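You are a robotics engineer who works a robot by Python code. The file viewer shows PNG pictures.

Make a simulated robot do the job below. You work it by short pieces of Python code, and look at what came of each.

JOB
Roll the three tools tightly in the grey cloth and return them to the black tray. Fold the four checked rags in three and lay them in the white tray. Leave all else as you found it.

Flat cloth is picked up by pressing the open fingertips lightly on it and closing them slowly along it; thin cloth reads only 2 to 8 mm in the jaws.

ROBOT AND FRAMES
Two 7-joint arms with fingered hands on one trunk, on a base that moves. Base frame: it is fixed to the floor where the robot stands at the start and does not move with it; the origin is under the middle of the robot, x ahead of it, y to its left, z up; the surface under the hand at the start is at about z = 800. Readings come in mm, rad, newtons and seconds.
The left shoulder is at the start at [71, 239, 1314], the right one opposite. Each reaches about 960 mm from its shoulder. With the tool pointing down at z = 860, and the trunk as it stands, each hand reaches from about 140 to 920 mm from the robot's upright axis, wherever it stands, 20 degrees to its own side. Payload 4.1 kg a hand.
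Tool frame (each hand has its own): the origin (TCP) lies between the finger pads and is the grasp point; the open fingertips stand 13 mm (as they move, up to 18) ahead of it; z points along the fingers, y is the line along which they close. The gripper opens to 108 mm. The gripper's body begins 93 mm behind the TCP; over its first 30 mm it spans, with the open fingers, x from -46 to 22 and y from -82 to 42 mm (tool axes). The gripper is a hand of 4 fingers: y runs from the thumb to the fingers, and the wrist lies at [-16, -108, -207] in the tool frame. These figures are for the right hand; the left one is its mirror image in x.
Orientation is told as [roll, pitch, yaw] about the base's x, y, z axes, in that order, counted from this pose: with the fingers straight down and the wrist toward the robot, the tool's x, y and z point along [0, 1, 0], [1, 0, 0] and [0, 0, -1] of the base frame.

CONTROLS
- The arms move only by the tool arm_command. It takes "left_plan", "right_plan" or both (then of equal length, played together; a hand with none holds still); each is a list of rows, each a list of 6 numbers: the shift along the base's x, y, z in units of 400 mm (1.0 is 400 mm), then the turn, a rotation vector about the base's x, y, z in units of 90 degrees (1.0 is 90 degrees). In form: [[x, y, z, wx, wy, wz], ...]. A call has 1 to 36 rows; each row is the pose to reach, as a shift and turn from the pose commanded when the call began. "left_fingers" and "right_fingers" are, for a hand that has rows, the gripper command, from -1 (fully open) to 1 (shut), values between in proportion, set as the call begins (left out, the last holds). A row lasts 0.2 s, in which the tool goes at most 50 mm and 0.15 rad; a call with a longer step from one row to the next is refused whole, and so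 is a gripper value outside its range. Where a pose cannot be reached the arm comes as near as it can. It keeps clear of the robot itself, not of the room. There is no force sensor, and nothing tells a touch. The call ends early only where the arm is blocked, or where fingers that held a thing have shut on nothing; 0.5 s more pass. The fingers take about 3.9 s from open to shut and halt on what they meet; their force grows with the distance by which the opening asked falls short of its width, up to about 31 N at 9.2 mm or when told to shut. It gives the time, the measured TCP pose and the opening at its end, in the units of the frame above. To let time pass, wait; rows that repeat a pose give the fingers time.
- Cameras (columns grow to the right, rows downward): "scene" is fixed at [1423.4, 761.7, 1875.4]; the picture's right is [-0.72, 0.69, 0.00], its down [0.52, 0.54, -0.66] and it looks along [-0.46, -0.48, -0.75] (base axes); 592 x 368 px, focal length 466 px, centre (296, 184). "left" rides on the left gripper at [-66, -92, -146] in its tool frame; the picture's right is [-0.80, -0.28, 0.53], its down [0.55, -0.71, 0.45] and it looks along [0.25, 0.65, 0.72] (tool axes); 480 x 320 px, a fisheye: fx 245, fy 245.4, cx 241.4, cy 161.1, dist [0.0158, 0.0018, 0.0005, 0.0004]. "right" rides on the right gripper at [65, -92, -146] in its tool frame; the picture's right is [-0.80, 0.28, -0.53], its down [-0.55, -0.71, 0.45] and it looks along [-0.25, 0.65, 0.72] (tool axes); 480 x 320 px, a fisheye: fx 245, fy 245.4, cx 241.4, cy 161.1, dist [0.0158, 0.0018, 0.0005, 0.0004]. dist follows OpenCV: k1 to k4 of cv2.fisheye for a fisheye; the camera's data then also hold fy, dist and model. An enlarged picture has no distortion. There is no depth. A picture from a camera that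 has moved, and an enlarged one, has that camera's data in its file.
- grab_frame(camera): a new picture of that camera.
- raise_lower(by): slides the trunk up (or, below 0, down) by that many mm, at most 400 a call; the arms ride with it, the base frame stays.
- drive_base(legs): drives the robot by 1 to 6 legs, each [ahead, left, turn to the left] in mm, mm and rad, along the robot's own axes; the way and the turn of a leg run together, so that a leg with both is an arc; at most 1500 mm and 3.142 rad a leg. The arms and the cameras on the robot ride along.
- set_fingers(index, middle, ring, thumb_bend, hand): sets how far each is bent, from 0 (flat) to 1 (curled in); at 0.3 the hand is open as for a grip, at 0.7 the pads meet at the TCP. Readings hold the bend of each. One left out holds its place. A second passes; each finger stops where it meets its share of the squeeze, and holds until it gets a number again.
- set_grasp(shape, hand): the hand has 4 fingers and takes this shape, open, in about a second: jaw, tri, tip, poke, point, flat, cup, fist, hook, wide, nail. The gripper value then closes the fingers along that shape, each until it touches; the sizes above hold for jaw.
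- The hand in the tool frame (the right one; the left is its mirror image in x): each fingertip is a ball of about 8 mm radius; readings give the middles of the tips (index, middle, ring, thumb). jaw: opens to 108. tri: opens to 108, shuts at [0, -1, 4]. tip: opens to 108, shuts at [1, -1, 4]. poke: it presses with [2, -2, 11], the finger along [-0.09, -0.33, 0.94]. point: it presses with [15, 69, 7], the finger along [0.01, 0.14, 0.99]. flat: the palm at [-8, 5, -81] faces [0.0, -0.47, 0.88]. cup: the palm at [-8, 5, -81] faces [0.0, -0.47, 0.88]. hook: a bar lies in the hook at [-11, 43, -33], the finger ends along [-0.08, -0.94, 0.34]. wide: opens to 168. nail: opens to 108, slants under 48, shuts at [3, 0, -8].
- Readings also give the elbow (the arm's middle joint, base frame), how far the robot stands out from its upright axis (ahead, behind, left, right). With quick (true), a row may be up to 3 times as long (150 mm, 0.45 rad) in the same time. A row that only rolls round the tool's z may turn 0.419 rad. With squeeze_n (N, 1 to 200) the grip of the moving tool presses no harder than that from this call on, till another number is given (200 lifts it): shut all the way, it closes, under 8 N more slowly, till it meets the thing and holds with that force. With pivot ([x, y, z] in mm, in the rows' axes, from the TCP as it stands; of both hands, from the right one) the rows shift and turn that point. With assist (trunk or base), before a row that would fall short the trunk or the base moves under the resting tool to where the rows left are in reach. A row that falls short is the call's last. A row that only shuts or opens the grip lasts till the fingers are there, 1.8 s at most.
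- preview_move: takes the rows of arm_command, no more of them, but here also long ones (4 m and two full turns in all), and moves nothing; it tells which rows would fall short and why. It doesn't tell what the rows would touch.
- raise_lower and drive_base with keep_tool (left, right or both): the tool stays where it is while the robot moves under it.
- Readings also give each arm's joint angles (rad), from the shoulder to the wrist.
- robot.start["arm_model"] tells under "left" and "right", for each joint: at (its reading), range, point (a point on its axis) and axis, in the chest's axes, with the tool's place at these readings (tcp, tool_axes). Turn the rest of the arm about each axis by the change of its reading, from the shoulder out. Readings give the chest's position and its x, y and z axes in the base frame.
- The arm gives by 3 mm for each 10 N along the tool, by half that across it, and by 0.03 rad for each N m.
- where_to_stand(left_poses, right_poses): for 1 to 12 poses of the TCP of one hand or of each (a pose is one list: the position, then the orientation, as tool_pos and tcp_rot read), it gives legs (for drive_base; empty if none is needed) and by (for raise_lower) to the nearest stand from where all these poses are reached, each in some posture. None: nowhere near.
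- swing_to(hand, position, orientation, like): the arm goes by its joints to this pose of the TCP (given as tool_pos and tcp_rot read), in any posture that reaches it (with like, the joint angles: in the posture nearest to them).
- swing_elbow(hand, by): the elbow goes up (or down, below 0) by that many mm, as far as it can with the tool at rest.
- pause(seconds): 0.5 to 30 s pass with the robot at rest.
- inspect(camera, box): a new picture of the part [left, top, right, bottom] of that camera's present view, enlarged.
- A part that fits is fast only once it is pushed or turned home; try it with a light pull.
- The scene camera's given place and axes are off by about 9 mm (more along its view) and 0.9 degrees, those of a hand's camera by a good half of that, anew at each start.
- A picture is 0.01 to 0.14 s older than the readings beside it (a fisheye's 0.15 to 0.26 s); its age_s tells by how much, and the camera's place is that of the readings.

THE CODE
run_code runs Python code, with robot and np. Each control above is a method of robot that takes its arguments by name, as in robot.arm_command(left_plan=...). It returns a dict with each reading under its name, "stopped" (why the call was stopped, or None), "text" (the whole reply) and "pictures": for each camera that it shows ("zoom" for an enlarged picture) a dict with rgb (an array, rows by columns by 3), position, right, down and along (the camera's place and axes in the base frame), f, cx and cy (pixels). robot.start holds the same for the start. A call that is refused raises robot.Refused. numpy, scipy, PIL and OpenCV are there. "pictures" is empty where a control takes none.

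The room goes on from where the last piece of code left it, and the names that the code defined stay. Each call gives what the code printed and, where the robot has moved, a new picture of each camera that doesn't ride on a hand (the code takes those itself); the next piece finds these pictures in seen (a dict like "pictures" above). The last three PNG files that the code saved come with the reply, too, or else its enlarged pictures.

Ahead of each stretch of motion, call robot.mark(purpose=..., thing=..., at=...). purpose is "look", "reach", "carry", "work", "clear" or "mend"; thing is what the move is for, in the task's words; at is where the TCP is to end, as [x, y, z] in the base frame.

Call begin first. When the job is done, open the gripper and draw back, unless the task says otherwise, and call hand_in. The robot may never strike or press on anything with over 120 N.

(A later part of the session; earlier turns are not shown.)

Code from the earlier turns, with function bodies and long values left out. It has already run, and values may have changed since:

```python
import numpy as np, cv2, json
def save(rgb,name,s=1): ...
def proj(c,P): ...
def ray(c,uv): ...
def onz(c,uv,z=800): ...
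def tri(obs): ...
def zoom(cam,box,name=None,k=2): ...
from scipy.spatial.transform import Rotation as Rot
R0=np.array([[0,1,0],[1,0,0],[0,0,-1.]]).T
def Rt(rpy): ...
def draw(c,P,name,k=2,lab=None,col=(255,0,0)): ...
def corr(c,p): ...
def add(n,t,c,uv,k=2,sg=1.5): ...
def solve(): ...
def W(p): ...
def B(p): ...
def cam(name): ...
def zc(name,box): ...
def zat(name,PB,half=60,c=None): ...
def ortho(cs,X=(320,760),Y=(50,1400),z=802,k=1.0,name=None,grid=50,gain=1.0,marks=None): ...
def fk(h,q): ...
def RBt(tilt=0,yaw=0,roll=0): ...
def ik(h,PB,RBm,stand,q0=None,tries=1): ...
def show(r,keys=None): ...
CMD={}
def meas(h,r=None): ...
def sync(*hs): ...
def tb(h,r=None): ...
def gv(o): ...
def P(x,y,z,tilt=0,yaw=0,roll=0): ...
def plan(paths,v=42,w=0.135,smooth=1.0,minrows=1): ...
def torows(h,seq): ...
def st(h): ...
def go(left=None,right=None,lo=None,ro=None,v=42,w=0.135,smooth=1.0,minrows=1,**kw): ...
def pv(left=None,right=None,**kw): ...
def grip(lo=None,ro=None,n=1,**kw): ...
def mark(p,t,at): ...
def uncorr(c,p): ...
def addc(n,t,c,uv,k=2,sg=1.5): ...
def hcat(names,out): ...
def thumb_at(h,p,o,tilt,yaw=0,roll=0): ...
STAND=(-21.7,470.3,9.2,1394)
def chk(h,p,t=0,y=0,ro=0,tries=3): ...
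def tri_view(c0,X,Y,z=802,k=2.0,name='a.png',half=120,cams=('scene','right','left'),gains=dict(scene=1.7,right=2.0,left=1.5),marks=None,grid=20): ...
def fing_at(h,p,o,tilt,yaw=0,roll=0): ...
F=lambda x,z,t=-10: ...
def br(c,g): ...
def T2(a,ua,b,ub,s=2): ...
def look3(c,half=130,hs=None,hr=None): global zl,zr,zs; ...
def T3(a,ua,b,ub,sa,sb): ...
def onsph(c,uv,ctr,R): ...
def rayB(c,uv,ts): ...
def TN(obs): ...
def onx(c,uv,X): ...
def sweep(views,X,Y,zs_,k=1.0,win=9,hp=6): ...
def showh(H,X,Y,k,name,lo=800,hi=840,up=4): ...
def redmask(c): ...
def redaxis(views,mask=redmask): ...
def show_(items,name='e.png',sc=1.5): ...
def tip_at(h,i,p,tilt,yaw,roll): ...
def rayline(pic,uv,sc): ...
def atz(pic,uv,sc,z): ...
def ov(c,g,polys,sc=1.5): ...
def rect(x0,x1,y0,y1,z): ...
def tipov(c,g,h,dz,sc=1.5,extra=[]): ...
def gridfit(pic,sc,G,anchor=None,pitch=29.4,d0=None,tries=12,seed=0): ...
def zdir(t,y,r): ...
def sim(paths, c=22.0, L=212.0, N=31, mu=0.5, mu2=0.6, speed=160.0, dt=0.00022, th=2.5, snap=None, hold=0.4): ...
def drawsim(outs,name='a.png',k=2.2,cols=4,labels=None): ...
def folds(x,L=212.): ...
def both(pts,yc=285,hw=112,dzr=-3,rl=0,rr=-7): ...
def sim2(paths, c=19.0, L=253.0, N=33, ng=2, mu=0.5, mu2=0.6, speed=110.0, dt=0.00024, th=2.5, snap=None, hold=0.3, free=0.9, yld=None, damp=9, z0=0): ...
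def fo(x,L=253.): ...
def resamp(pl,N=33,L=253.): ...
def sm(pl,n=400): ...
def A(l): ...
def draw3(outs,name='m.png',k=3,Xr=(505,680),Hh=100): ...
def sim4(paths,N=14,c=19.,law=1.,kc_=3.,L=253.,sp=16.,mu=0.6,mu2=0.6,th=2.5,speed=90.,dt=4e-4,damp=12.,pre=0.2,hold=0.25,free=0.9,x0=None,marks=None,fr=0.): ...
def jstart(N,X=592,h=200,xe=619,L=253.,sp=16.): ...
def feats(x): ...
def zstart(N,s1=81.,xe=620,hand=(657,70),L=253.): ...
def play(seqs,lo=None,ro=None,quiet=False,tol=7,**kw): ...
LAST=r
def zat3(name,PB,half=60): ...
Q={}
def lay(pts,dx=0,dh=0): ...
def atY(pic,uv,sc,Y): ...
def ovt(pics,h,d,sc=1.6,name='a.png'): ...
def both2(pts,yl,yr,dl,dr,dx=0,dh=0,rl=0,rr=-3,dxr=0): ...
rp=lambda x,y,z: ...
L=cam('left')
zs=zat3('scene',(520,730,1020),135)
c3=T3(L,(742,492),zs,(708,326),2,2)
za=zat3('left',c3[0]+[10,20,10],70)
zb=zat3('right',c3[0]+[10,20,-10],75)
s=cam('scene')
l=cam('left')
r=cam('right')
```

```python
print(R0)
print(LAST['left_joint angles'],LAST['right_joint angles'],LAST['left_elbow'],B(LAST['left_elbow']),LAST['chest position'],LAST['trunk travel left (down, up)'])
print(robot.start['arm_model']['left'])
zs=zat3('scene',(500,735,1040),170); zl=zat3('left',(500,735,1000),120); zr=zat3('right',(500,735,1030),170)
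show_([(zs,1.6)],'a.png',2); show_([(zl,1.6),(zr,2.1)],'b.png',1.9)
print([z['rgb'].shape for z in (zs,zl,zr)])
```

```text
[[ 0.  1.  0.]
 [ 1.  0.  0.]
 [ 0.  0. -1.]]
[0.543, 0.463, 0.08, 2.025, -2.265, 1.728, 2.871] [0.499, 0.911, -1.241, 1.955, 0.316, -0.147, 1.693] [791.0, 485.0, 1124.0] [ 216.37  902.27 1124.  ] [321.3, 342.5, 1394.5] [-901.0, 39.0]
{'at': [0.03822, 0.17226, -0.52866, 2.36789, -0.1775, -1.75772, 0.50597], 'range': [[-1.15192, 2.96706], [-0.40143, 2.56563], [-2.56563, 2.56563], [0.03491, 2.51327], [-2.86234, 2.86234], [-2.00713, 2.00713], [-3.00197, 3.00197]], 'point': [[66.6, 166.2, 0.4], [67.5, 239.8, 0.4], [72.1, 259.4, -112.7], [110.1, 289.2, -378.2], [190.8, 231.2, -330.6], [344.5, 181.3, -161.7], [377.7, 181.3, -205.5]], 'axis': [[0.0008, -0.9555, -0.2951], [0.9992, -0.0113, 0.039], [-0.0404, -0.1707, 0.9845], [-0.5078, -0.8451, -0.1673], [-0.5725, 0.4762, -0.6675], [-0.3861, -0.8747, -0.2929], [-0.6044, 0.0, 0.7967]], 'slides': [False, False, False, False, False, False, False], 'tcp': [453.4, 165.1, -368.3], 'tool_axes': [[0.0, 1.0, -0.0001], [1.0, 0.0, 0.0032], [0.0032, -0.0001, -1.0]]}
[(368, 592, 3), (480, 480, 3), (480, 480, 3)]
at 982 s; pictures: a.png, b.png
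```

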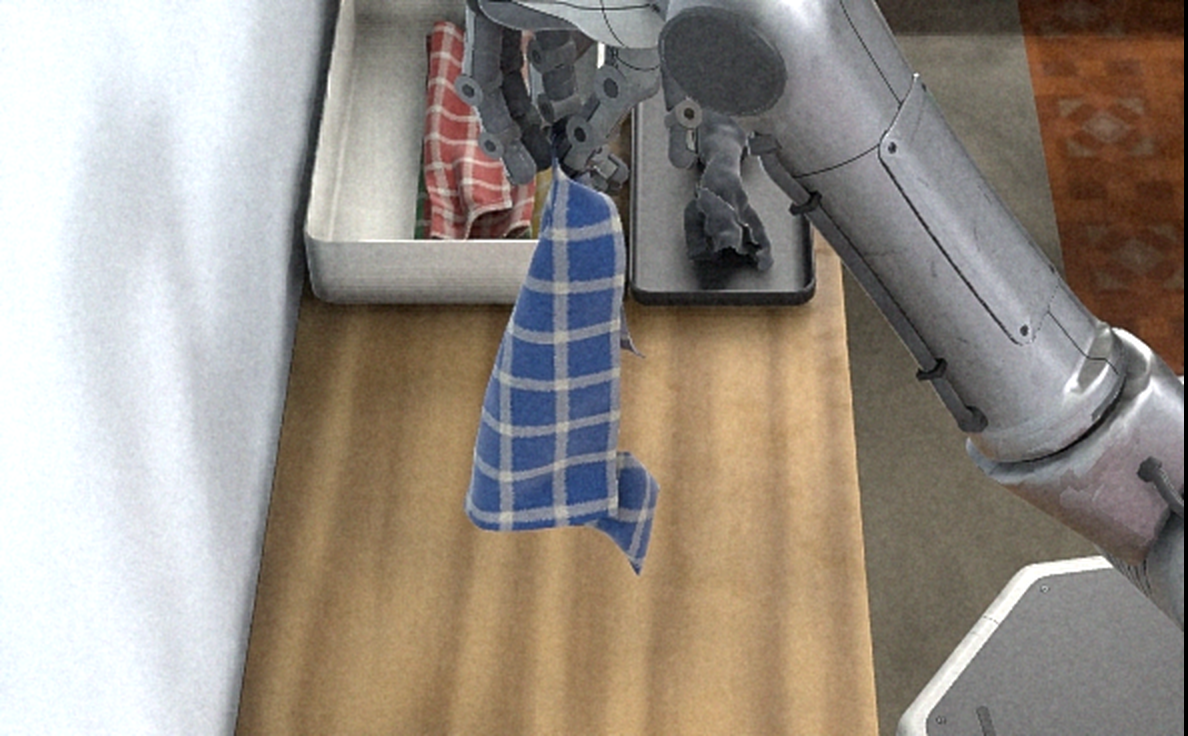

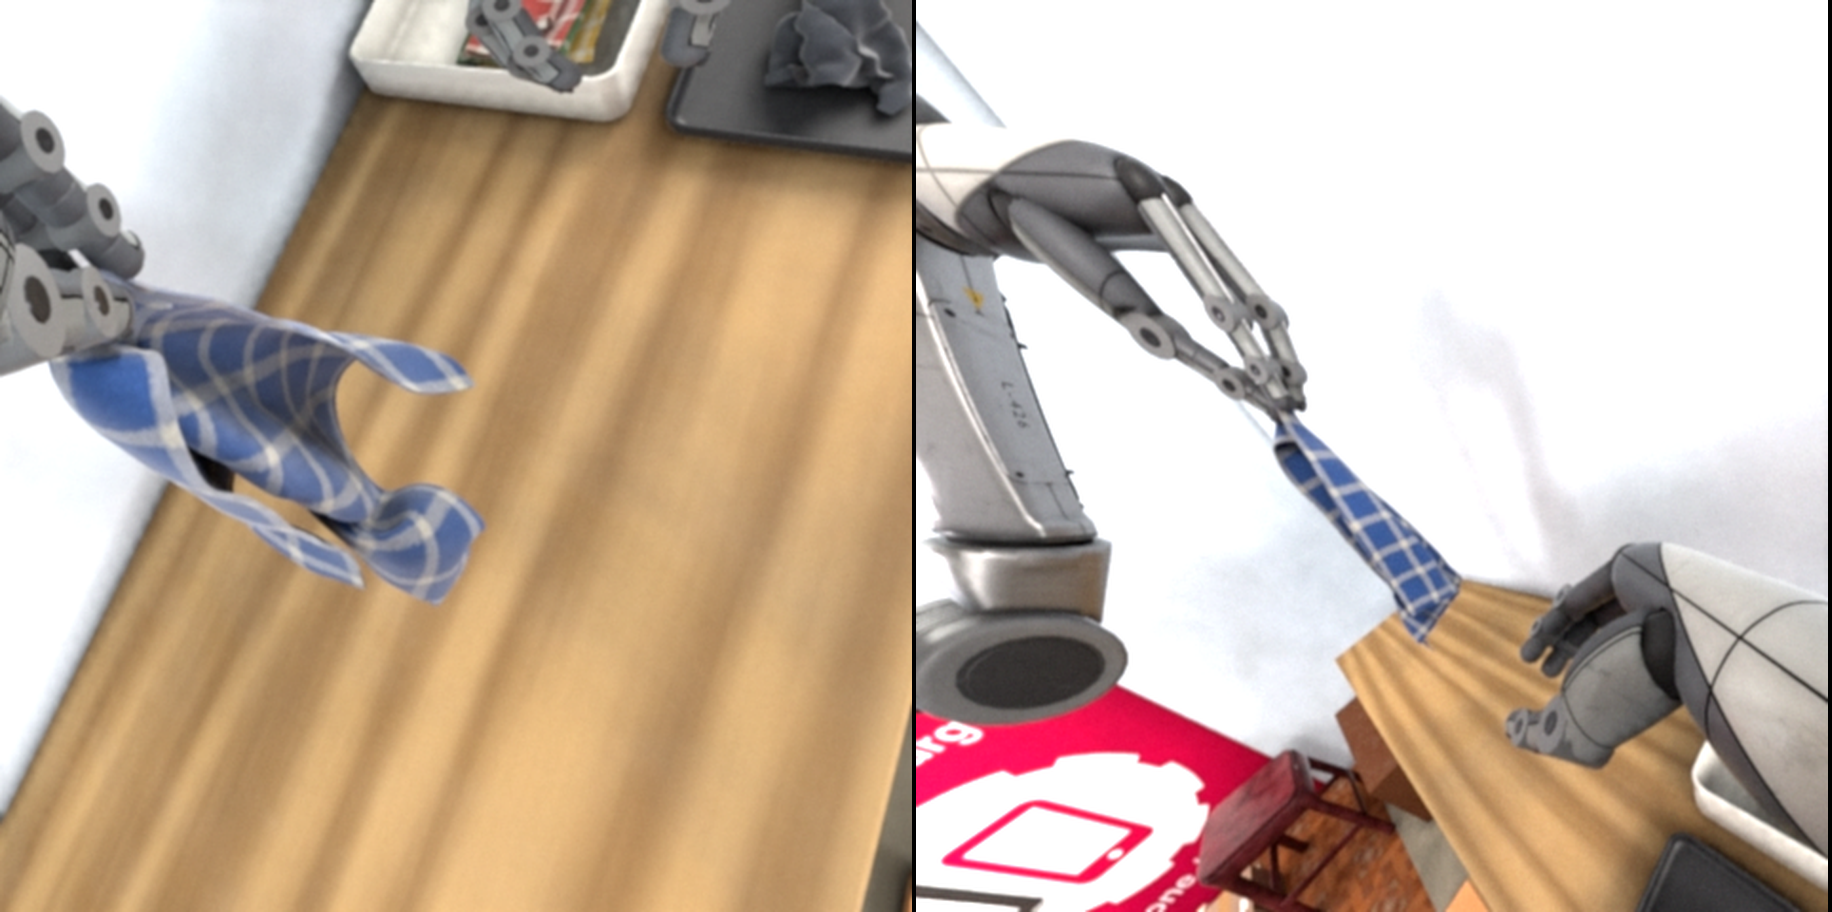

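```python
zs=zat3('scene',(495,770,935),55); zl=zat3('left',(495,770,935),55); zr=zat3('right',(495,770,935),55)
show_([(zs,1.6)],'a.png',2); show_([(zl,1.6),(zr,2.1)],'b.png',1.9)
print([z['rgb'].shape for z in (zs,zl,zr)])
```

```text
[(368, 592, 3), (480, 480, 3), (480, 480, 3)]
at 982 s; pictures: a.png, b.png
```

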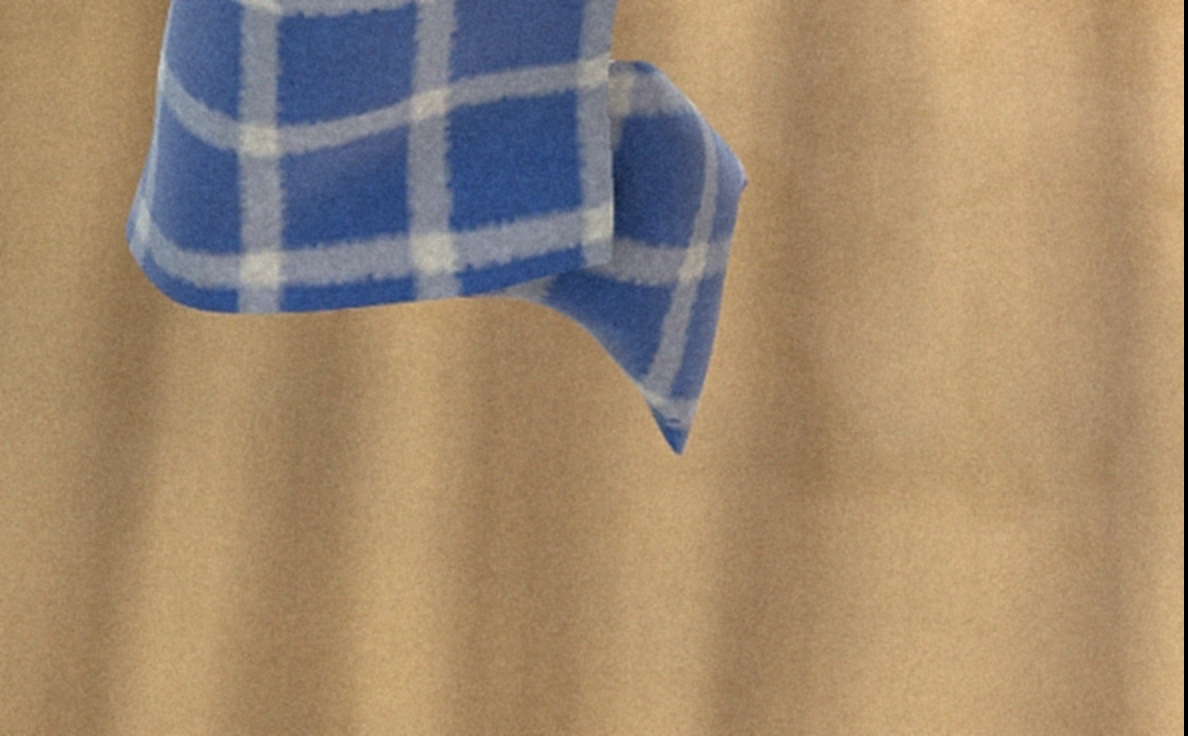

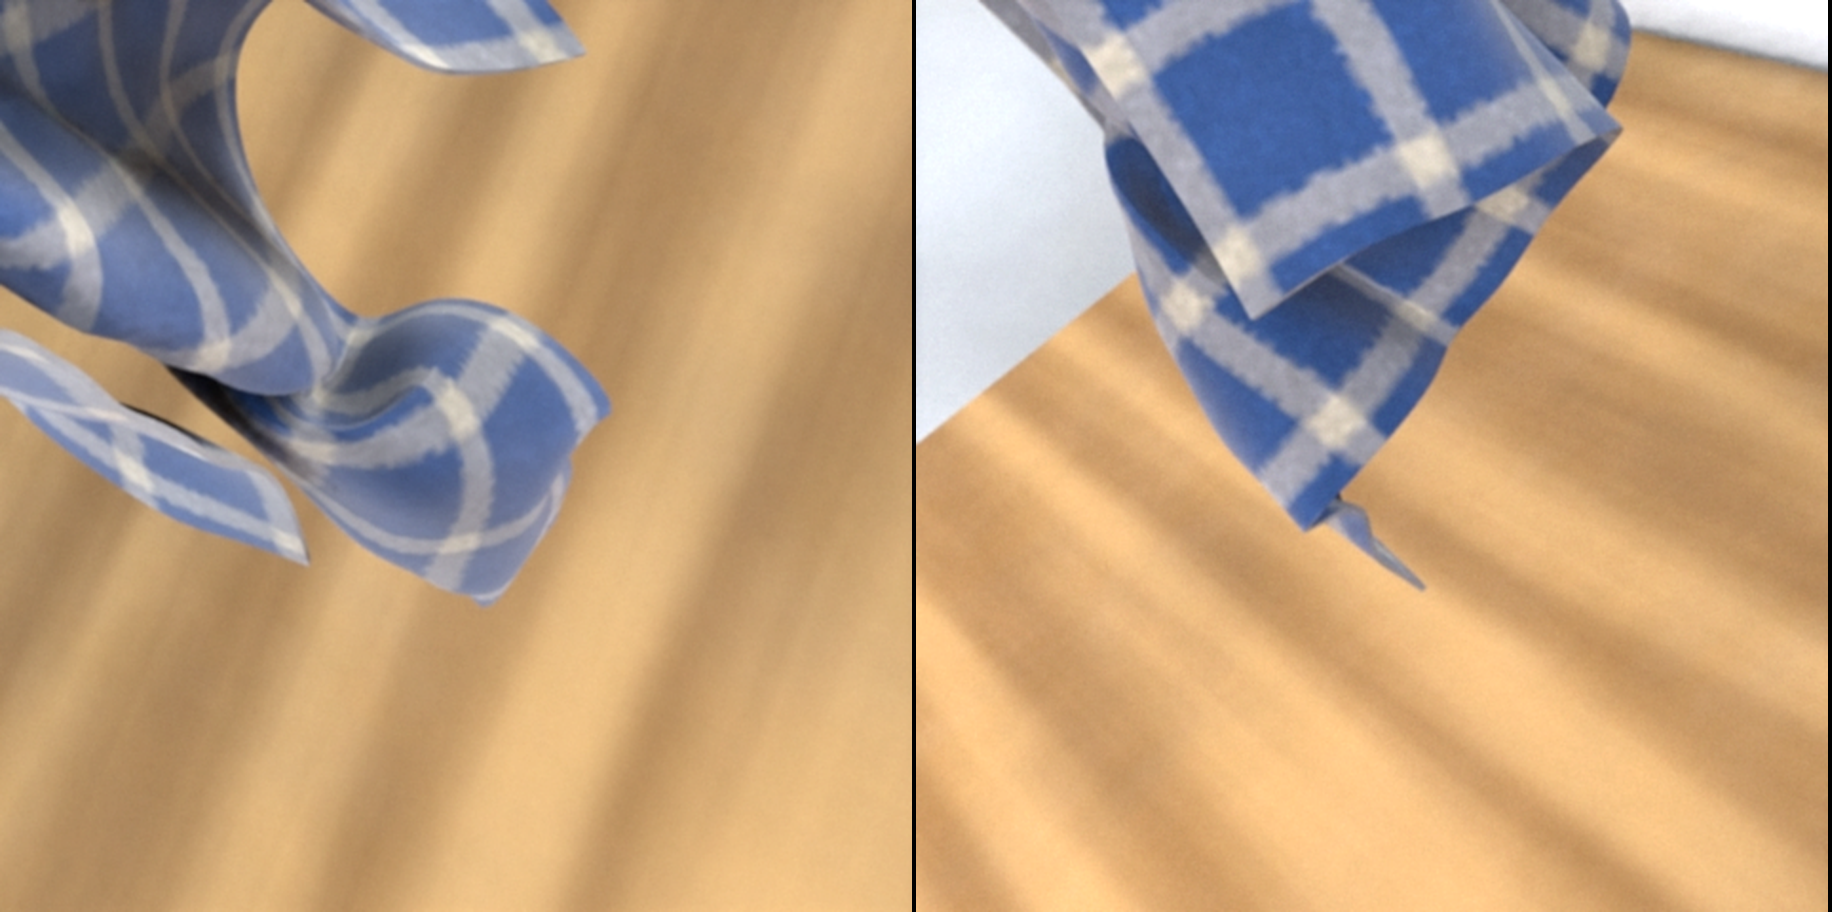

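```python
print('c4',TN([(zs,(680,455),2),(zl,(485,605),1.9),(zr,(509,590),1.9)]))
print('kink',TN([(zs,(747,182),2),(zl,(610,412),1.9),(zr,(392,530),1.9)]))
print('c2',TN([(zs,(610,262),2),(zl,(308,565),1.9)]))
print('c3',TN([(zl,(585,53),1.9),(zr,(337,318),1.9)]))
for a in [(692,260),(660,400),(620,95),(535,292)]:
  for b in [(452,548),(460,415),(510,328),(310,455),(550,500),(440,585)]:
    p,e=T3(zs,a,zl,b,2,1.9)
    if e<2.5: print(a,b,p,e)
print('cross right-left',T3(zr,(1337-916,425),zl,(510,328),1.9,1.9),T3(zr,(1187-916,305),zl,(460,415),1.9,1.9))
```

```text
c4 (array([482.6, 775.4, 909.2]), array([5.7, 8. , 6.2]))
kink (array([469.9, 737. , 947. ]), array([0.2, 0.5, 0.6]))
c2 (array([492.9, 785.1, 982.4]), array([0.2, 0.2]))
c3 (array([ 478.5,  686.8, 1000.5]), array([0.6, 0.6]))
(692, 260) (452, 548) [479.3 770.6 965.8] 0.1
(692, 260) (440, 585) [478.3 775.8 971.5] 0.8
(660, 400) (452, 548) [486.4 774.9 933.8] 1.6
(660, 400) (550, 500) [483.7 758.5 911.7] 1.6
(660, 400) (440, 585) [485.3 780.6 940.2] 0.6
(620, 95) (310, 455) [ 491.5  767.1 1004.6] 0.4
(535, 292) (310, 455) [506.6 772.9 960. ] 0.5
cross right-left (array([484.3, 733.4, 959.3]), 1.3) (array([480.5, 749.7, 983.3]), 0.3)
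at 982 s; pictures: none, as the robot has not moved
```

```python
zs=zat3('scene',(495,695,1025),55); zl=zat3('left',(495,695,1025),55); zr=zat3('right',(495,695,1025),55)
show_([(zs,1.6)],'a.png',2); show_([(zl,1.6),(zr,2.1)],'b.png',1.9)
for yw in (-25,-15,-5,5):
    print(yw); pv(left=[P(520,730,1190,8,yw,5)])
```

```text
-25
every row is in reach
left fingertips at the last pose, as now bent (base frame): [[875.0, 141.0, 1185.0], [894.0, 148.0, 1185.0], [911.0, 157.0, 1191.0], [880.0, 157.0, 1184.0]]
-15
every row is in reach
left fingertips at the last pose, as now bent (base frame): [[877.0, 140.0, 1185.0], [894.0, 150.0, 1185.0], [909.0, 162.0, 1191.0], [879.0, 156.0, 1184.0]]
-5
every row is in reach
left fingertips at the last pose, as now bent (base frame): [[878.0, 139.0, 1185.0], [894.0, 152.0, 1185.0], [906.0, 166.0, 1191.0], [878.0, 155.0, 1184.0]]
5
left hand would fall short: row 6, 7 (row 6: joint 5, 7 at its end (1 is at the shoulder); short by 2.0 mm and 0.14 rad; another posture of the arm reaches the last pose; with assist the robot looks for a place from which the rows are in reach)
left fingertips at the last pose, as now bent (base frame): [[880.0, 138.0, 1185.0], [893.0, 153.0, 1185.0], [903.0, 169.0, 1191.0], [876.0, 154.0, 1184.0]]
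at 982 s; pictures: scene, a.png, b.png
```

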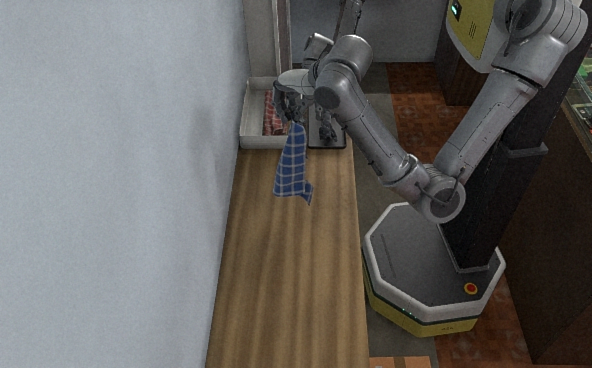

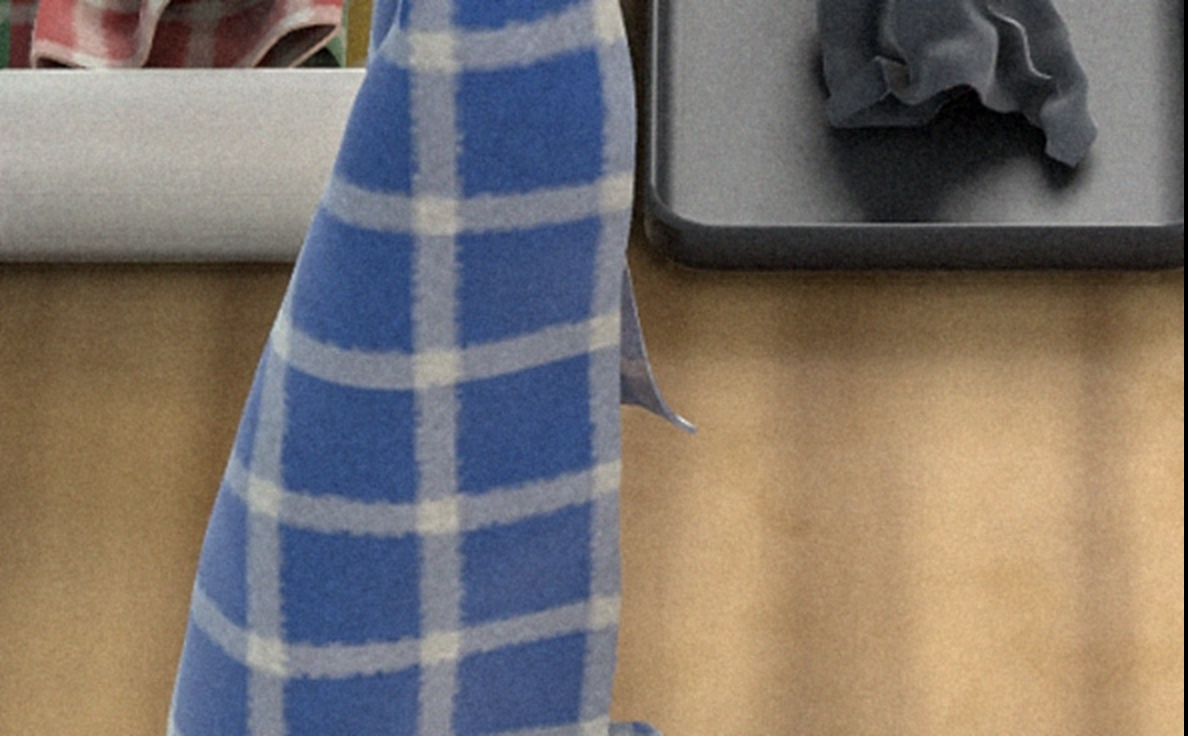

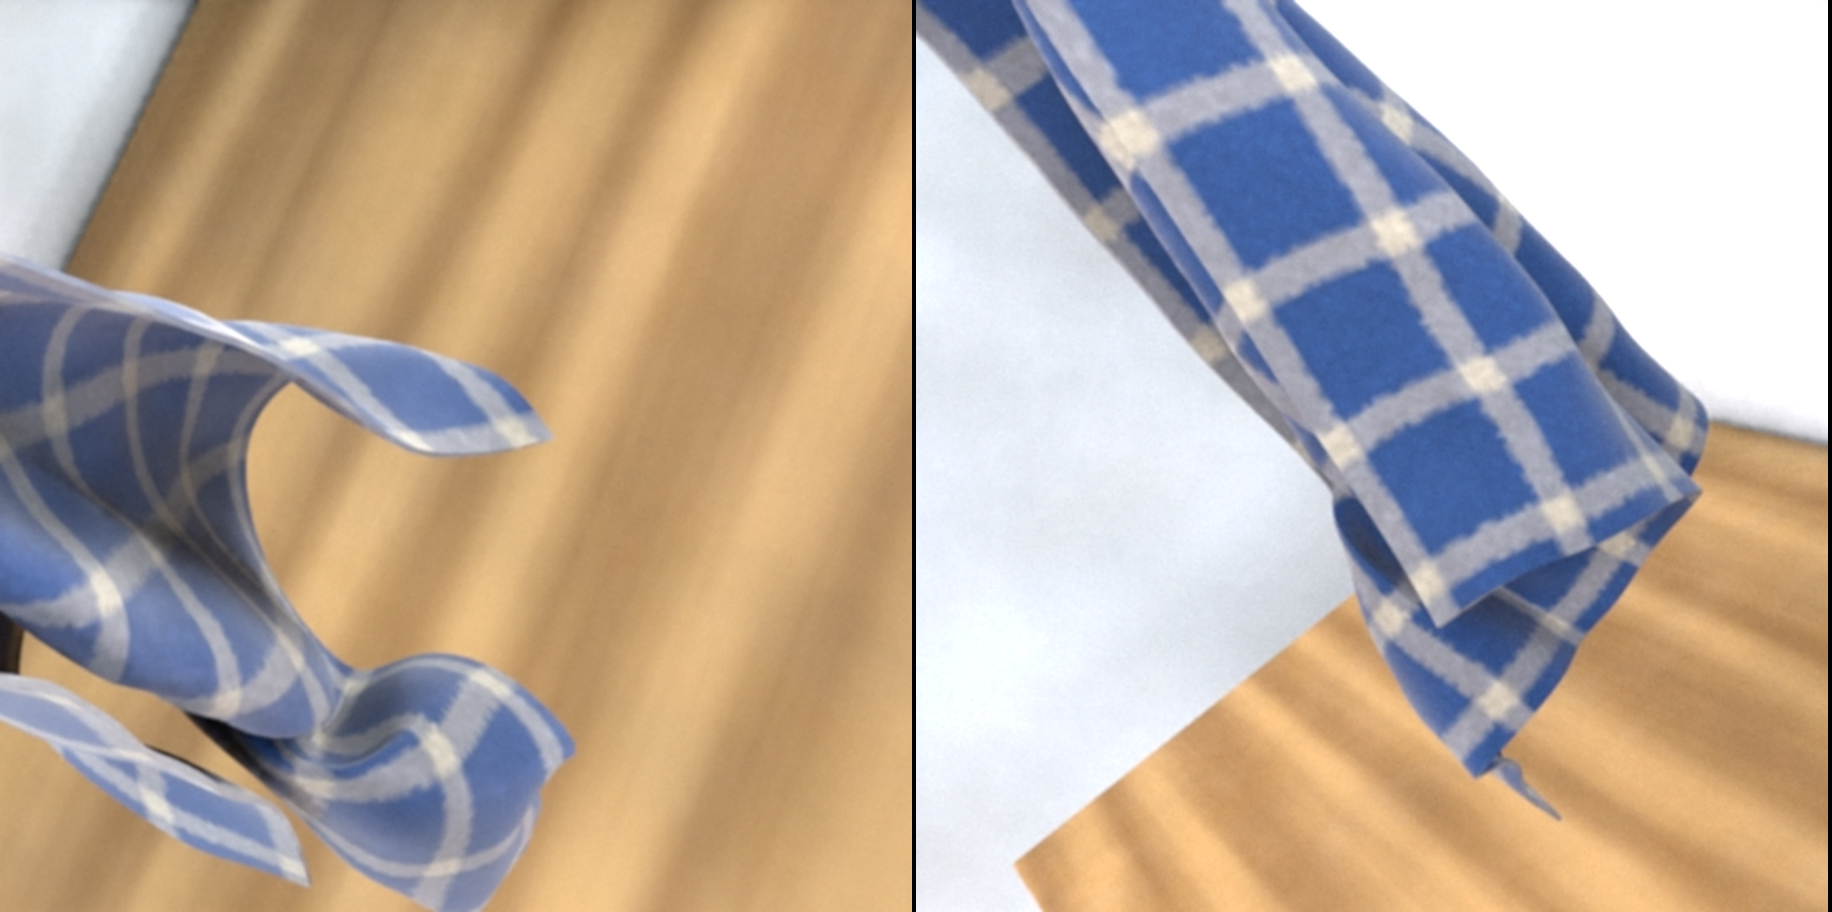

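```python
c3,e=TN([(zs,(695,432),2),(zl,(552,440),1.9),(zr,(524,627),1.9)]); print(c3,e)
pp={}
for n,a,b in [('c00',(510,432),(512,582)),('c10',(412,440),(424,445)),('c01',(437,358),(650,515)),('c11',(298,347),(568,374))]:
    pp[n],e=T3(zl,a,zr,b,1.9,1.9); print(n,pp[n],e)
e1=pp['c10']-pp['c00']; e2=pp['c01']-pp['c00']; n=np.cross(e1,e2); n/=np.linalg.norm(n)
print(e1,np.linalg.norm(e1),e2,np.linalg.norm(e2),n,np.degrees(np.arctan2(n[1],n[0])))
for yw,ro in [(-30,70),(-45,70),(-55,70),(-65,70),(-45,55)]:
    chk('right',(505,680,1015),0,yw,ro)
```

```text
[ 478.7  686.8 1000.4] [0.6 0.5 0.8]
c00 [ 482.9  690.  1007.2] 0.9
c10 [ 488.7  702.  1032.9] 0.8
c01 [ 505.4  681.4 1002.7] 2.8
c11 [ 515.8  695.  1029.7] 0.6
[ 5.8 12.  25.7] 28.95047495292612 [22.5 -8.6 -4.5] 24.50428533950746 [ 0.24  0.86 -0.45] 74.55116872897057
   right (505, 680, 1015) 0 -30 70 [ 0.22  0.1  -1.05  1.61 -0.95 -0.96  2.66] err 0.1 margin 0.35 elbow [ 187.  255. 1023.] wrist [ 311.  561. 1071.]
   right (505, 680, 1015) 0 -45 70 [ 0.2  -0.05 -1.05  1.49 -1.11 -1.19  2.76] err 0.1 margin 0.24 elbow [ 166.  309. 1024.] wrist [ 287.  615. 1071.]
   right (505, 680, 1015) 0 -55 70 [ 0.16 -0.18 -0.99  1.37 -1.23 -1.3   2.81] err 0.4 margin 0.19 elbow [ 145.  353. 1030.] wrist [ 279.  654. 1071.]
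   right (505, 680, 1015) 0 -65 70 [ 0.24 -0.25 -1.03  1.24 -1.21 -1.51  2.92] err 1.0 margin 0.09 elbow [ 162.  383. 1043.] wrist [ 278.  693. 1071.]
   right (505, 680, 1015) 0 -45 55 [ 0.35 -0.03 -1.14  1.58 -0.77 -1.49  2.52] err 0.0 margin 0.37 elbow [ 219.  317. 1040.] wrist [ 302.  630. 1120.]
at 982 s; pictures: none, as the robot has not moved
```

```python
print(STAND)
for q0 in ([0.96,-0.05,-1.48,1.05,0.61,-1.06,1.19],[0.6,0.5,-0.6,1.9,0.5,-1.6,-0.5],[0.8,0.9,-1.0,1.8,0.3,-1.5,-0.3]):
    q,e,mg,pts=ik('left',(500,720,1190),RBt(8,55,5),STAND,q0=q0,tries=1); print(q,e,mg,pts[3].round(),pts[5].round())
```

```text
(-21.7, 470.3, 9.2, 1394)
[ 1.78  0.83 -1.83  2.31  1.21 -1.76  2.62] 0.21259401264119923 0.2030876481935655 [ 345.  906. 1531.] [ 424.  607. 1380.]
[ 0.58 -0.37 -0.16  1.91 -1.08 -1.97  0.52] 0.7862376123519456 0.034120730114366005 [ 235.  590. 1106.] [ 423.  608. 1380.]
[ 0.58 -0.37 -0.16  1.91 -1.08 -1.97  0.52] 0.7913395785227711 0.032796316269924075 [ 235.  590. 1106.] [ 423.  608. 1380.]
at 982 s; pictures: none, as the robot has not moved
```

```python
def fkB(h,q):
    X,Y,hd,zc_=STAND; Rz=Rot.from_euler('z',hd,degrees=True).as_matrix()
    t,Rr,pts=fk(h,q); return Rz@(t+[3.4,0,0])+[X,Y,zc_], Rz@Rr, (pts+[3.4,0,0])@Rz.T+[X,Y,zc_]
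qa=np.array(LAST['left_joint angles'])
print(fkB('left',qa)[0])
np.set_printoptions(precision=2,suppress=True,linewidth=160)
for pos,t,y,r in [((520,760,1170),15,35,0),((530,760,1160),20,45,0),((530,760,1160),15,45,-15),((540,760,1150),20,55,-10)]:
  for q0 in ([0.96,-0.05,-1.48,1.05,0.61,-1.06,1.19],[1.2,0.3,-1.5,1.8,0.5,-1.5,1.8]):
    q,e,mg,pts=ik('left',pos,RBt(t,y,r),STAND,q0=q0,tries=1); print(pos,t,y,r,q,round(e,1),round(mg,2),pts[3].round(),pts[5].round())
for s in np.linspace(0,1,9):
    p,Rr,pts=fkB('left',qa+(q-qa)*s); print(round(s,2),p.round(),'z',Rr[:,2],'y',Rr[:,1])
```

```text
[ 514.7   730.37 1192.73]
(520, 760, 1170) 15 35 0 [ 1.34  1.03 -1.63  2.39  0.52 -1.78  2.17] 0.5 0.12 [ 287. 1003. 1410.] [ 382.  683. 1342.]
(520, 760, 1170) 15 35 0 [ 1.35  1.03 -1.64  2.39  0.52 -1.78  2.18] 0.4 0.12 [ 287. 1002. 1413.] [ 382.  683. 1342.]
(530, 760, 1160) 20 45 0 [ 1.66  0.88 -2.01  2.34  0.69 -1.77  2.57] 0.3 0.18 [ 335.  939. 1489.] [ 397.  649. 1317.]
(530, 760, 1160) 20 45 0 [ 1.66  0.88 -2.01  2.34  0.69 -1.77  2.58] 0.3 0.18 [ 335.  938. 1490.] [ 397.  649. 1317.]
(530, 760, 1160) 15 45 -15 [ 0.37  0.01 -0.32  2.18 -0.51 -1.77  0.83] 0.1 0.24 [ 180.  727. 1048.] [ 371.  699. 1321.]
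(530, 760, 1160) 15 45 -15 [ 1.07  1.02 -1.41  2.37  0.31 -1.79  2.25] 0.4 0.14 [ 257. 1019. 1336.] [ 372.  699. 1321.]
(540, 760, 1150) 20 55 -10 [ 0.4  -0.04 -0.39  2.01 -0.78 -1.77  0.94] 0.0 0.24 [ 187.  707. 1051.] [ 400.  650. 1302.]
(540, 760, 1150) 20 55 -10 [ 1.62  0.87 -2.01  2.31  0.65 -1.79  2.77] 0.3 0.21 [ 338.  940. 1472.] [ 400.  650. 1302.]
0.0 [ 515.  730. 1193.] z [ 0.17 -0.01 -0.99] y [ 0.81 -0.57  0.14]
0.12 [ 492.  572. 1285.] z [ 0.34 -0.37 -0.86] y [ 0.41 -0.77  0.49]
0.25 [ 409.  466. 1368.] z [ 0.16 -0.72 -0.67] y [ 0.14 -0.66  0.74]
0.38 [ 351.  418. 1440.] z [-0.12 -0.89 -0.44] y [ 0.22 -0.45  0.86]
0.5 [ 367.  392. 1475.] z [-0.22 -0.95 -0.22] y [ 0.54 -0.31  0.79]
0.62 [ 444.  380. 1438.] z [-0.06 -0.98 -0.18] y [ 0.86 -0.14  0.49]
0.75 [ 532.  423. 1326.] z [ 0.23 -0.88 -0.41] y [0.97 0.17 0.18]
0.88 [ 574.  560. 1201.] z [ 0.42 -0.48 -0.77] y [0.82 0.56 0.1 ]
1.0 [ 540.  760. 1150.] z [ 0.34  0.18 -0.93] y [0.54 0.77 0.34]
at 982 s; pictures: none, as the robot has not moved
```

```python
for t,yw,ro in [(15,-58,68),(20,-65,65),(10,-65,65),(20,-55,70)]:
    chk('right',(580,685,1015),t,yw,ro)
for yl in (-6,-2,2):
    print(yl); pv(left=[P(580,740,1190,8,yl,5)])
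tg=np.array([580,685,1015.]); zd=zdir(15,-60,68)
pv(left=[P(560,735,1190,8,-18,5),P(580,740,1190,8,-6,5),P(580,740,1190,8,-6,5)],right=[P(480,580,1010,8,-25,64),P(*(tg-70*zd),15,-60,68),P(*tg,15,-60,68)])
```

```text
right (580, 685, 1015) 15 -58 68 [ 0.42 -0.17 -1.    1.09 -1.2  -1.39  2.81] err 0.4 margin 0.19 elbow [ 226.  373. 1058.] wrist [ 348.  682. 1048.]
   right (580, 685, 1015) 20 -65 65 [ 0.56 -0.21 -1.14  0.96 -1.02 -1.64  2.82] err 0.5 margin 0.18 elbow [ 256.  400. 1082.] wrist [ 350.  717. 1047.]
   right (580, 685, 1015) 10 -65 65 [ 0.49 -0.22 -1.03  1.05 -1.02 -1.56  2.85] err 0.6 margin 0.15 elbow [ 239.  398. 1074.] wrist [ 353.  710. 1068.]
   right (580, 685, 1015) 20 -55 70 [ 0.38 -0.16 -0.96  1.08 -1.34 -1.3   2.81] err 0.4 margin 0.19 elbow [ 218.  364. 1052.] wrist [ 347.  669. 1031.]
-6
every row is in reach
left fingertips at the last pose, as now bent (base frame): [[928.0, 103.0, 1185.0], [943.0, 116.0, 1185.0], [956.0, 130.0, 1191.0], [927.0, 120.0, 1184.0]]
-2
left hand would fall short: row 6 (row 6: joint 5, 7 at its end (1 is at the shoulder); short by 7.0 mm and 0.07 rad; another posture of the arm reaches the last pose; with assist the robot looks for a place from which the rows are in reach)
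left fingertips at the last pose, as now bent (base frame): [[928.0, 103.0, 1185.0], [943.0, 117.0, 1185.0], [955.0, 131.0, 1191.0], [927.0, 119.0, 1184.0]]
2
left hand would fall short: row 5, 6 (row 5: joint 5, 7 at its end (1 is at the shoulder); short by 8.0 mm and 0.087 rad; another posture of the arm reaches the last pose; with assist the robot looks for a place from which the rows are in reach)
left fingertips at the last pose, as now bent (base frame): [[929.0, 103.0, 1185.0], [943.0, 117.0, 1185.0], [953.0, 133.0, 1191.0], [926.0, 119.0, 1184.0]]
every row is in reach
left fingertips at the last pose, as now bent (base frame): [[928.0, 103.0, 1185.0], [943.0, 116.0, 1185.0], [956.0, 130.0, 1191.0], [927.0, 120.0, 1184.0]]
right fingertips at the last pose, as now bent (base frame): [[896.0, 53.0, 1027.0], [888.0, 50.0, 1010.0], [878.0, 49.0, 995.0], [903.0, 96.0, 1007.0]]
at 982 s; pictures: scene
```

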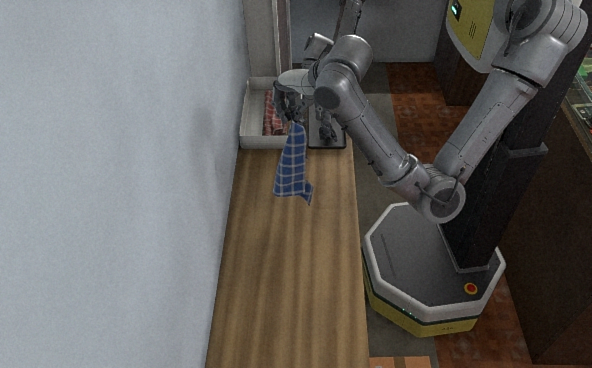

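```python
pre=tg-80*zd; print(zd,pre)
mark('reach','blue checked rag',pre)
go(left=[P(560,735,1190,8,-18,5),P(580,740,1190,8,-8,5)],right=[P(480,580,1015,8,-22,64),P(*pre,15,-60,68)],v=35)
print(LAST['left_joint angles'],LAST['right_joint angles'])
robot.pause(seconds=0.8)
zs=zat3('scene',(570,690,1020),70); zl=zat3('left',(570,690,1020),60); zr=zat3('right',(570,690,1020),50)
show_([(zs,1.6)],'a.png',2); show_([(zl,1.6),(zr,2.1)],'b.png',1.9)
```

```text
[ 0.85  0.38 -0.36] [ 511.88  654.63 1043.95]
t987.1 left [ 580.   740.6 1189.8] err [ 0.   0.6 -0.2] tilt 7.9 yaw -8.2 roll 5.2 open 0.0 tips [[581.6, 729.2, 1184.8], [585.0, 750.4, 1185.5], [584.8, 768.8, 1191.6], [570.4, 740.7, 1184.7]]
t987.1 right [ 511.5  655.3 1043.4] err [-0.4  0.6 -0.5] tilt 14.9 yaw -60.0 roll 67.8 open 30.0 tips [[527.7, 641.6, 1055.8], [524.8, 633.1, 1039.1], [516.8, 625.0, 1023.8], [502.4, 676.3, 1035.6]]
[0.616, 0.222, 0.143, 2.026, -2.827, 1.841, 3.016] [0.463, -0.037, -1.295, 1.403, -1.004, -1.759, 2.761]
at 988 s; pictures: scene, a.png, b.png
```

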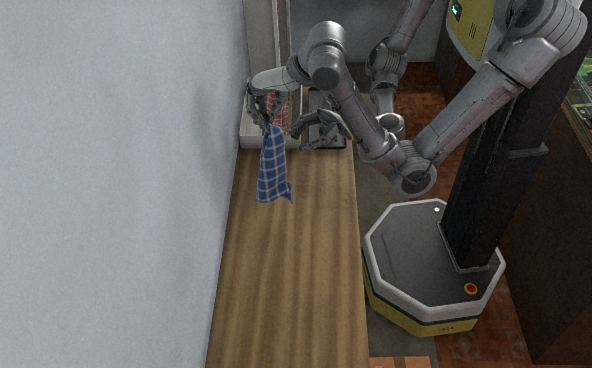

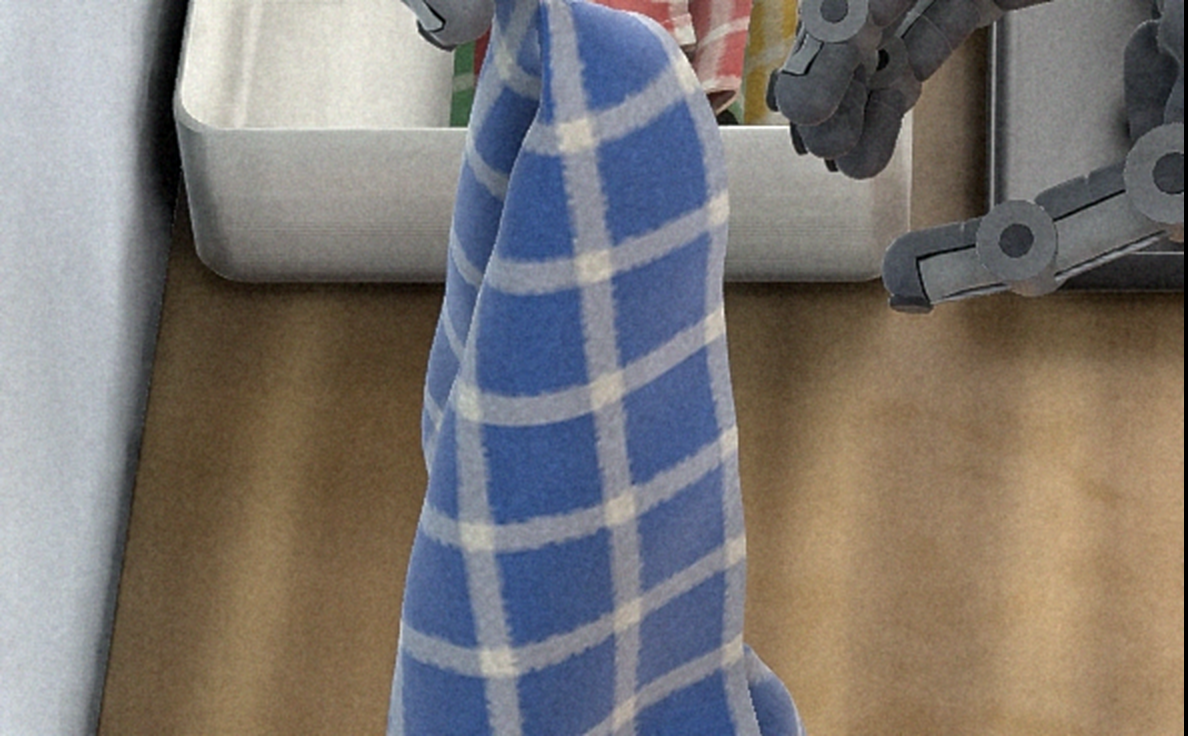

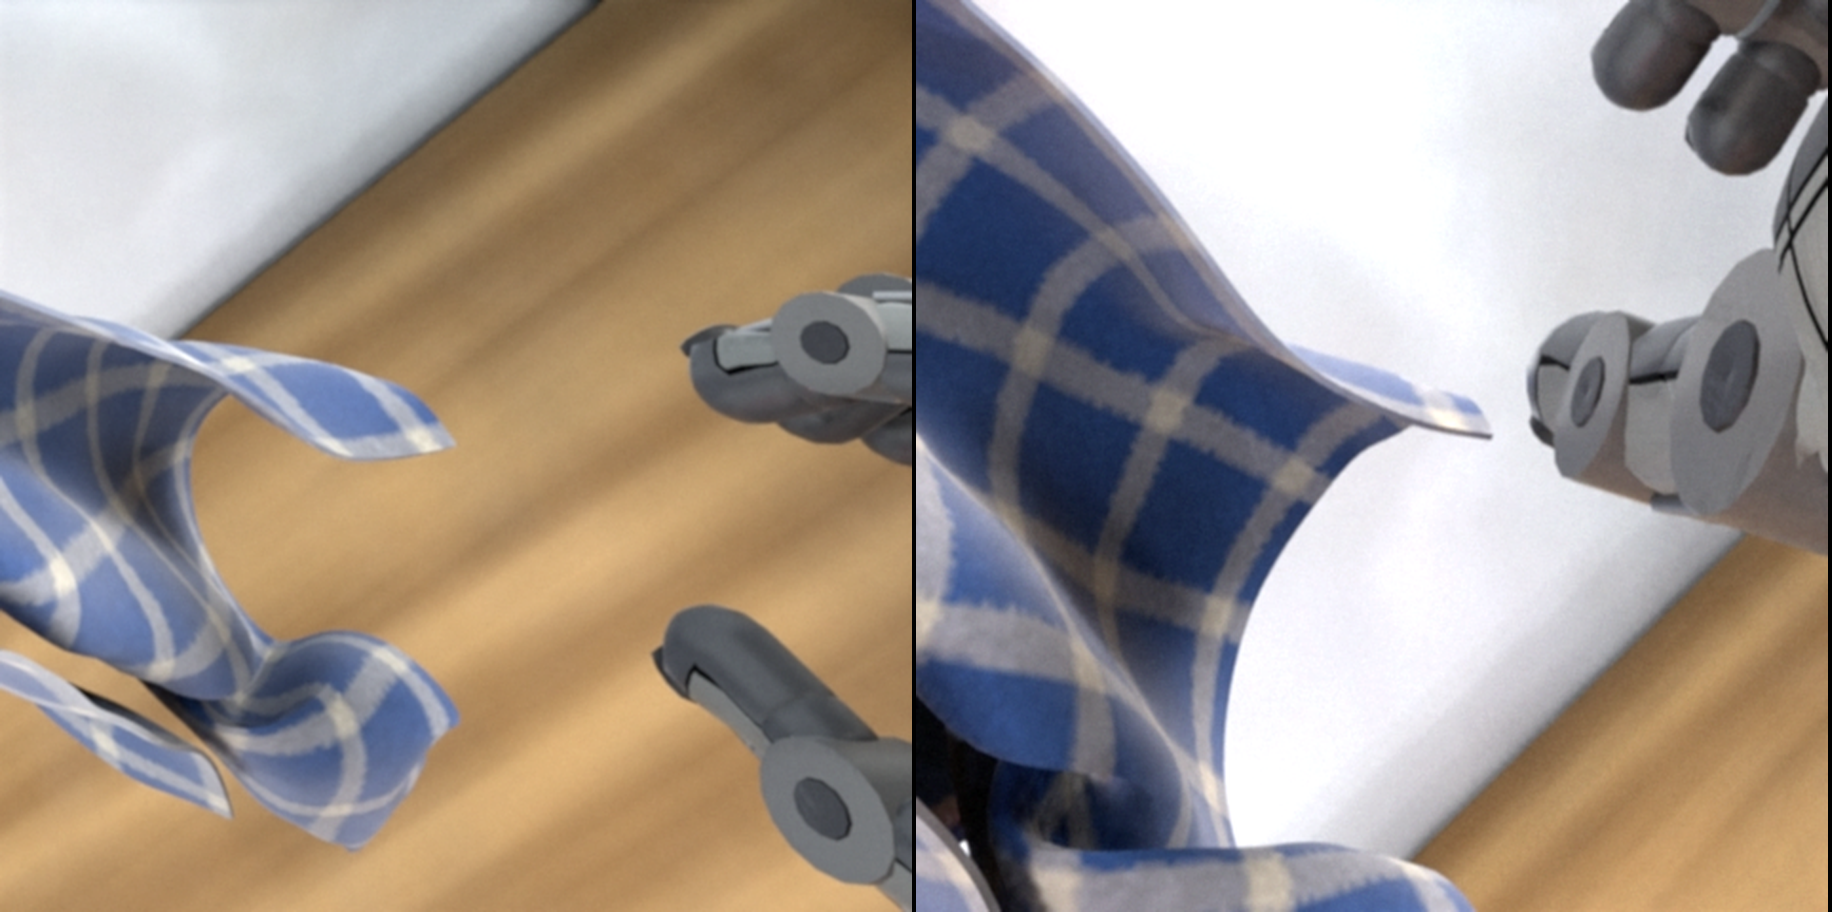

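```python
c3n,e=T3(zl,(456,446),zr,(577,436),1.9,1.9); print(c3n,e, T3(zl,(420,437),zr,(527,413),1.9,1.9))
Rz27=Rot.from_euler('z',27,degrees=True).as_matrix()
u1=Rz27@(e1/np.linalg.norm(e1)); u2=np.array([27,-7,-3.]); u2=Rz27@(u2/np.linalg.norm(u2))
print(u1,u2)
pin=c3n+15*u1+16*u2; print('pinch',pin)
Rr=RBt(18,-62,68); print(Rr.T@u1,Rr.T@u2)
tgt=pin-Rr@np.array([0,0,4.]); print(tgt)
ovt([(zl,1.6),(zr,2.1)],'right',tgt-CMD['right'][0],1.9)
```

```text
[ 561.9  685.  1000.1] 0.2 (array([ 565. ,  689.4, 1008. ]), 0.3)
[-0.01  0.46  0.89] [ 0.97  0.21 -0.11]
pinch [ 577.29  695.34 1011.7 ]
[ 0.98 -0.12 -0.17] [0.19 0.22 0.96]
[ 573.8   694.01 1013.13]
[[ 589.6  681.  1025. ]
 [ 586.7  672.5 1008.3]
 [ 578.7  664.4  993. ]
 [ 564.3  715.7 1004.7]]
at 988 s; pictures: a.png
```

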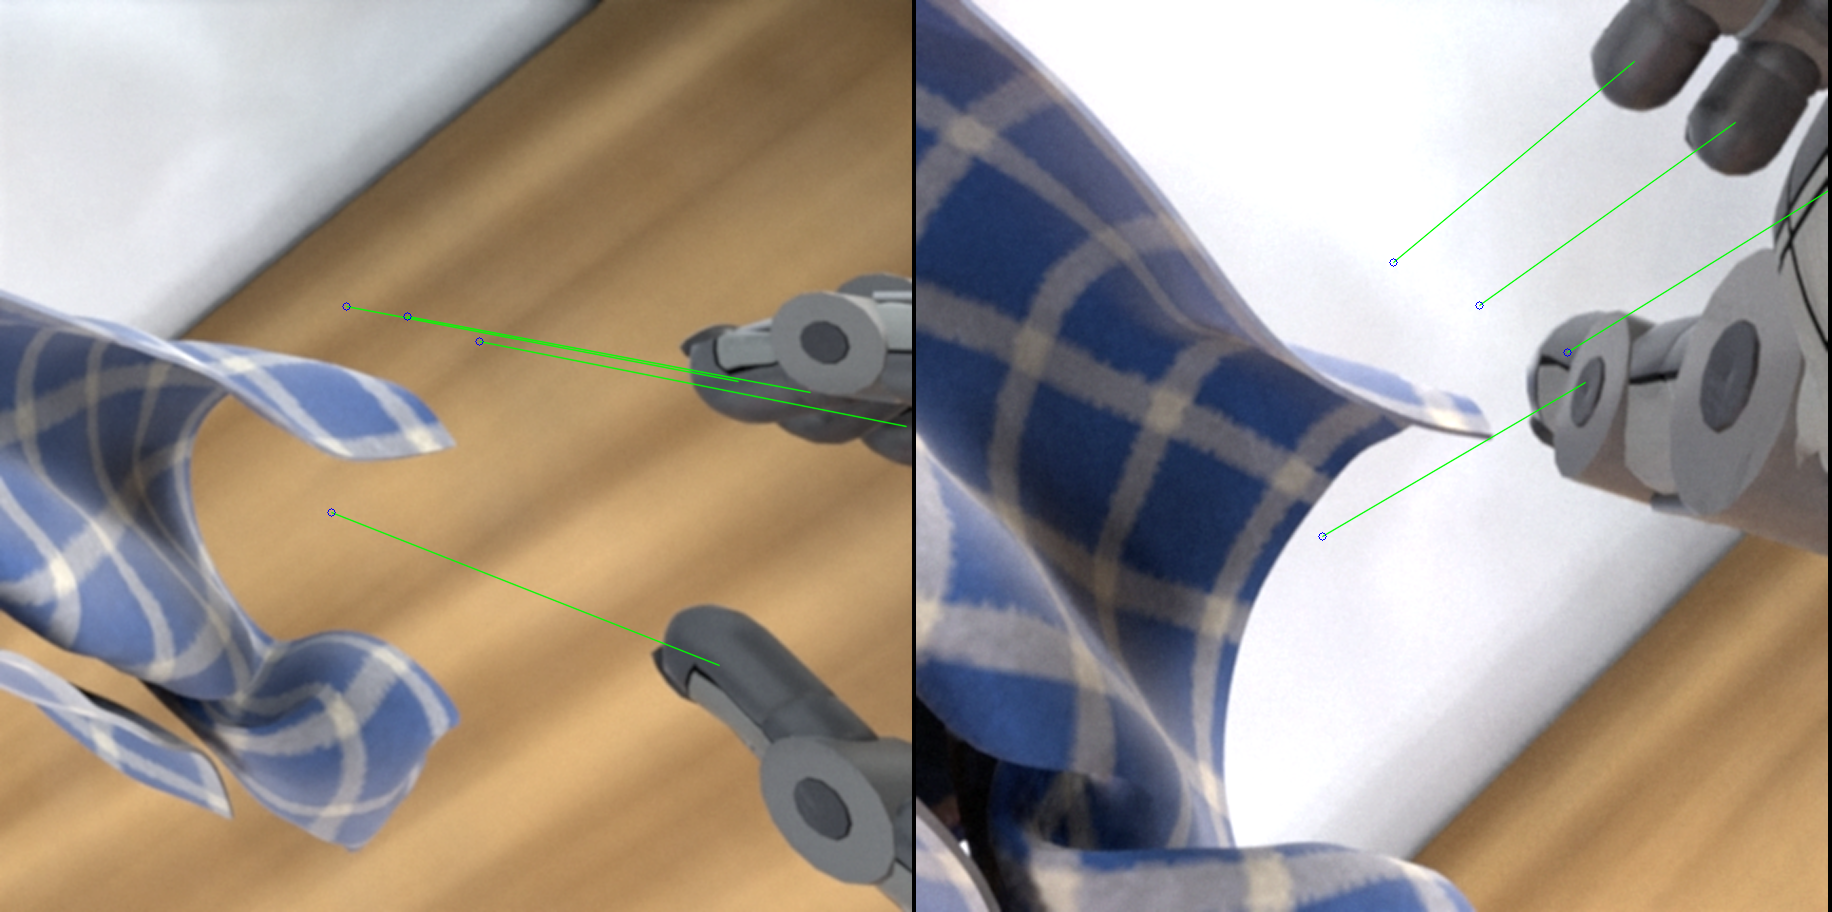

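```python
Rr=RBt(18,-62,72); tgt=pin-Rr@np.array([0,0,4.])
mark('reach','blue checked rag',tgt)
go(right=[P(*(tgt-30*u2+[0,0,2]),18,-62,72),P(*tgt,18,-62,72)],v=[30,15])
zl=zat3('left',(575,695,1015),45); zr=zat3('right',(575,695,1015),40)
show_([(zl,1.6),(zr,2.1)],'a.png',1.6)
```

```text
t990.2 right [ 574.   693.8 1012.9] err [ 0.3 -0.1  0. ] tilt 18.1 yaw -61.8 roll 71.9 open 30.0 tips [[589.0, 680.2, 1026.9], [587.4, 671.4, 1010.1], [580.8, 663.2, 994.3], [565.9, 714.8, 1004.0]]
at 990 s; pictures: scene, a.png
```

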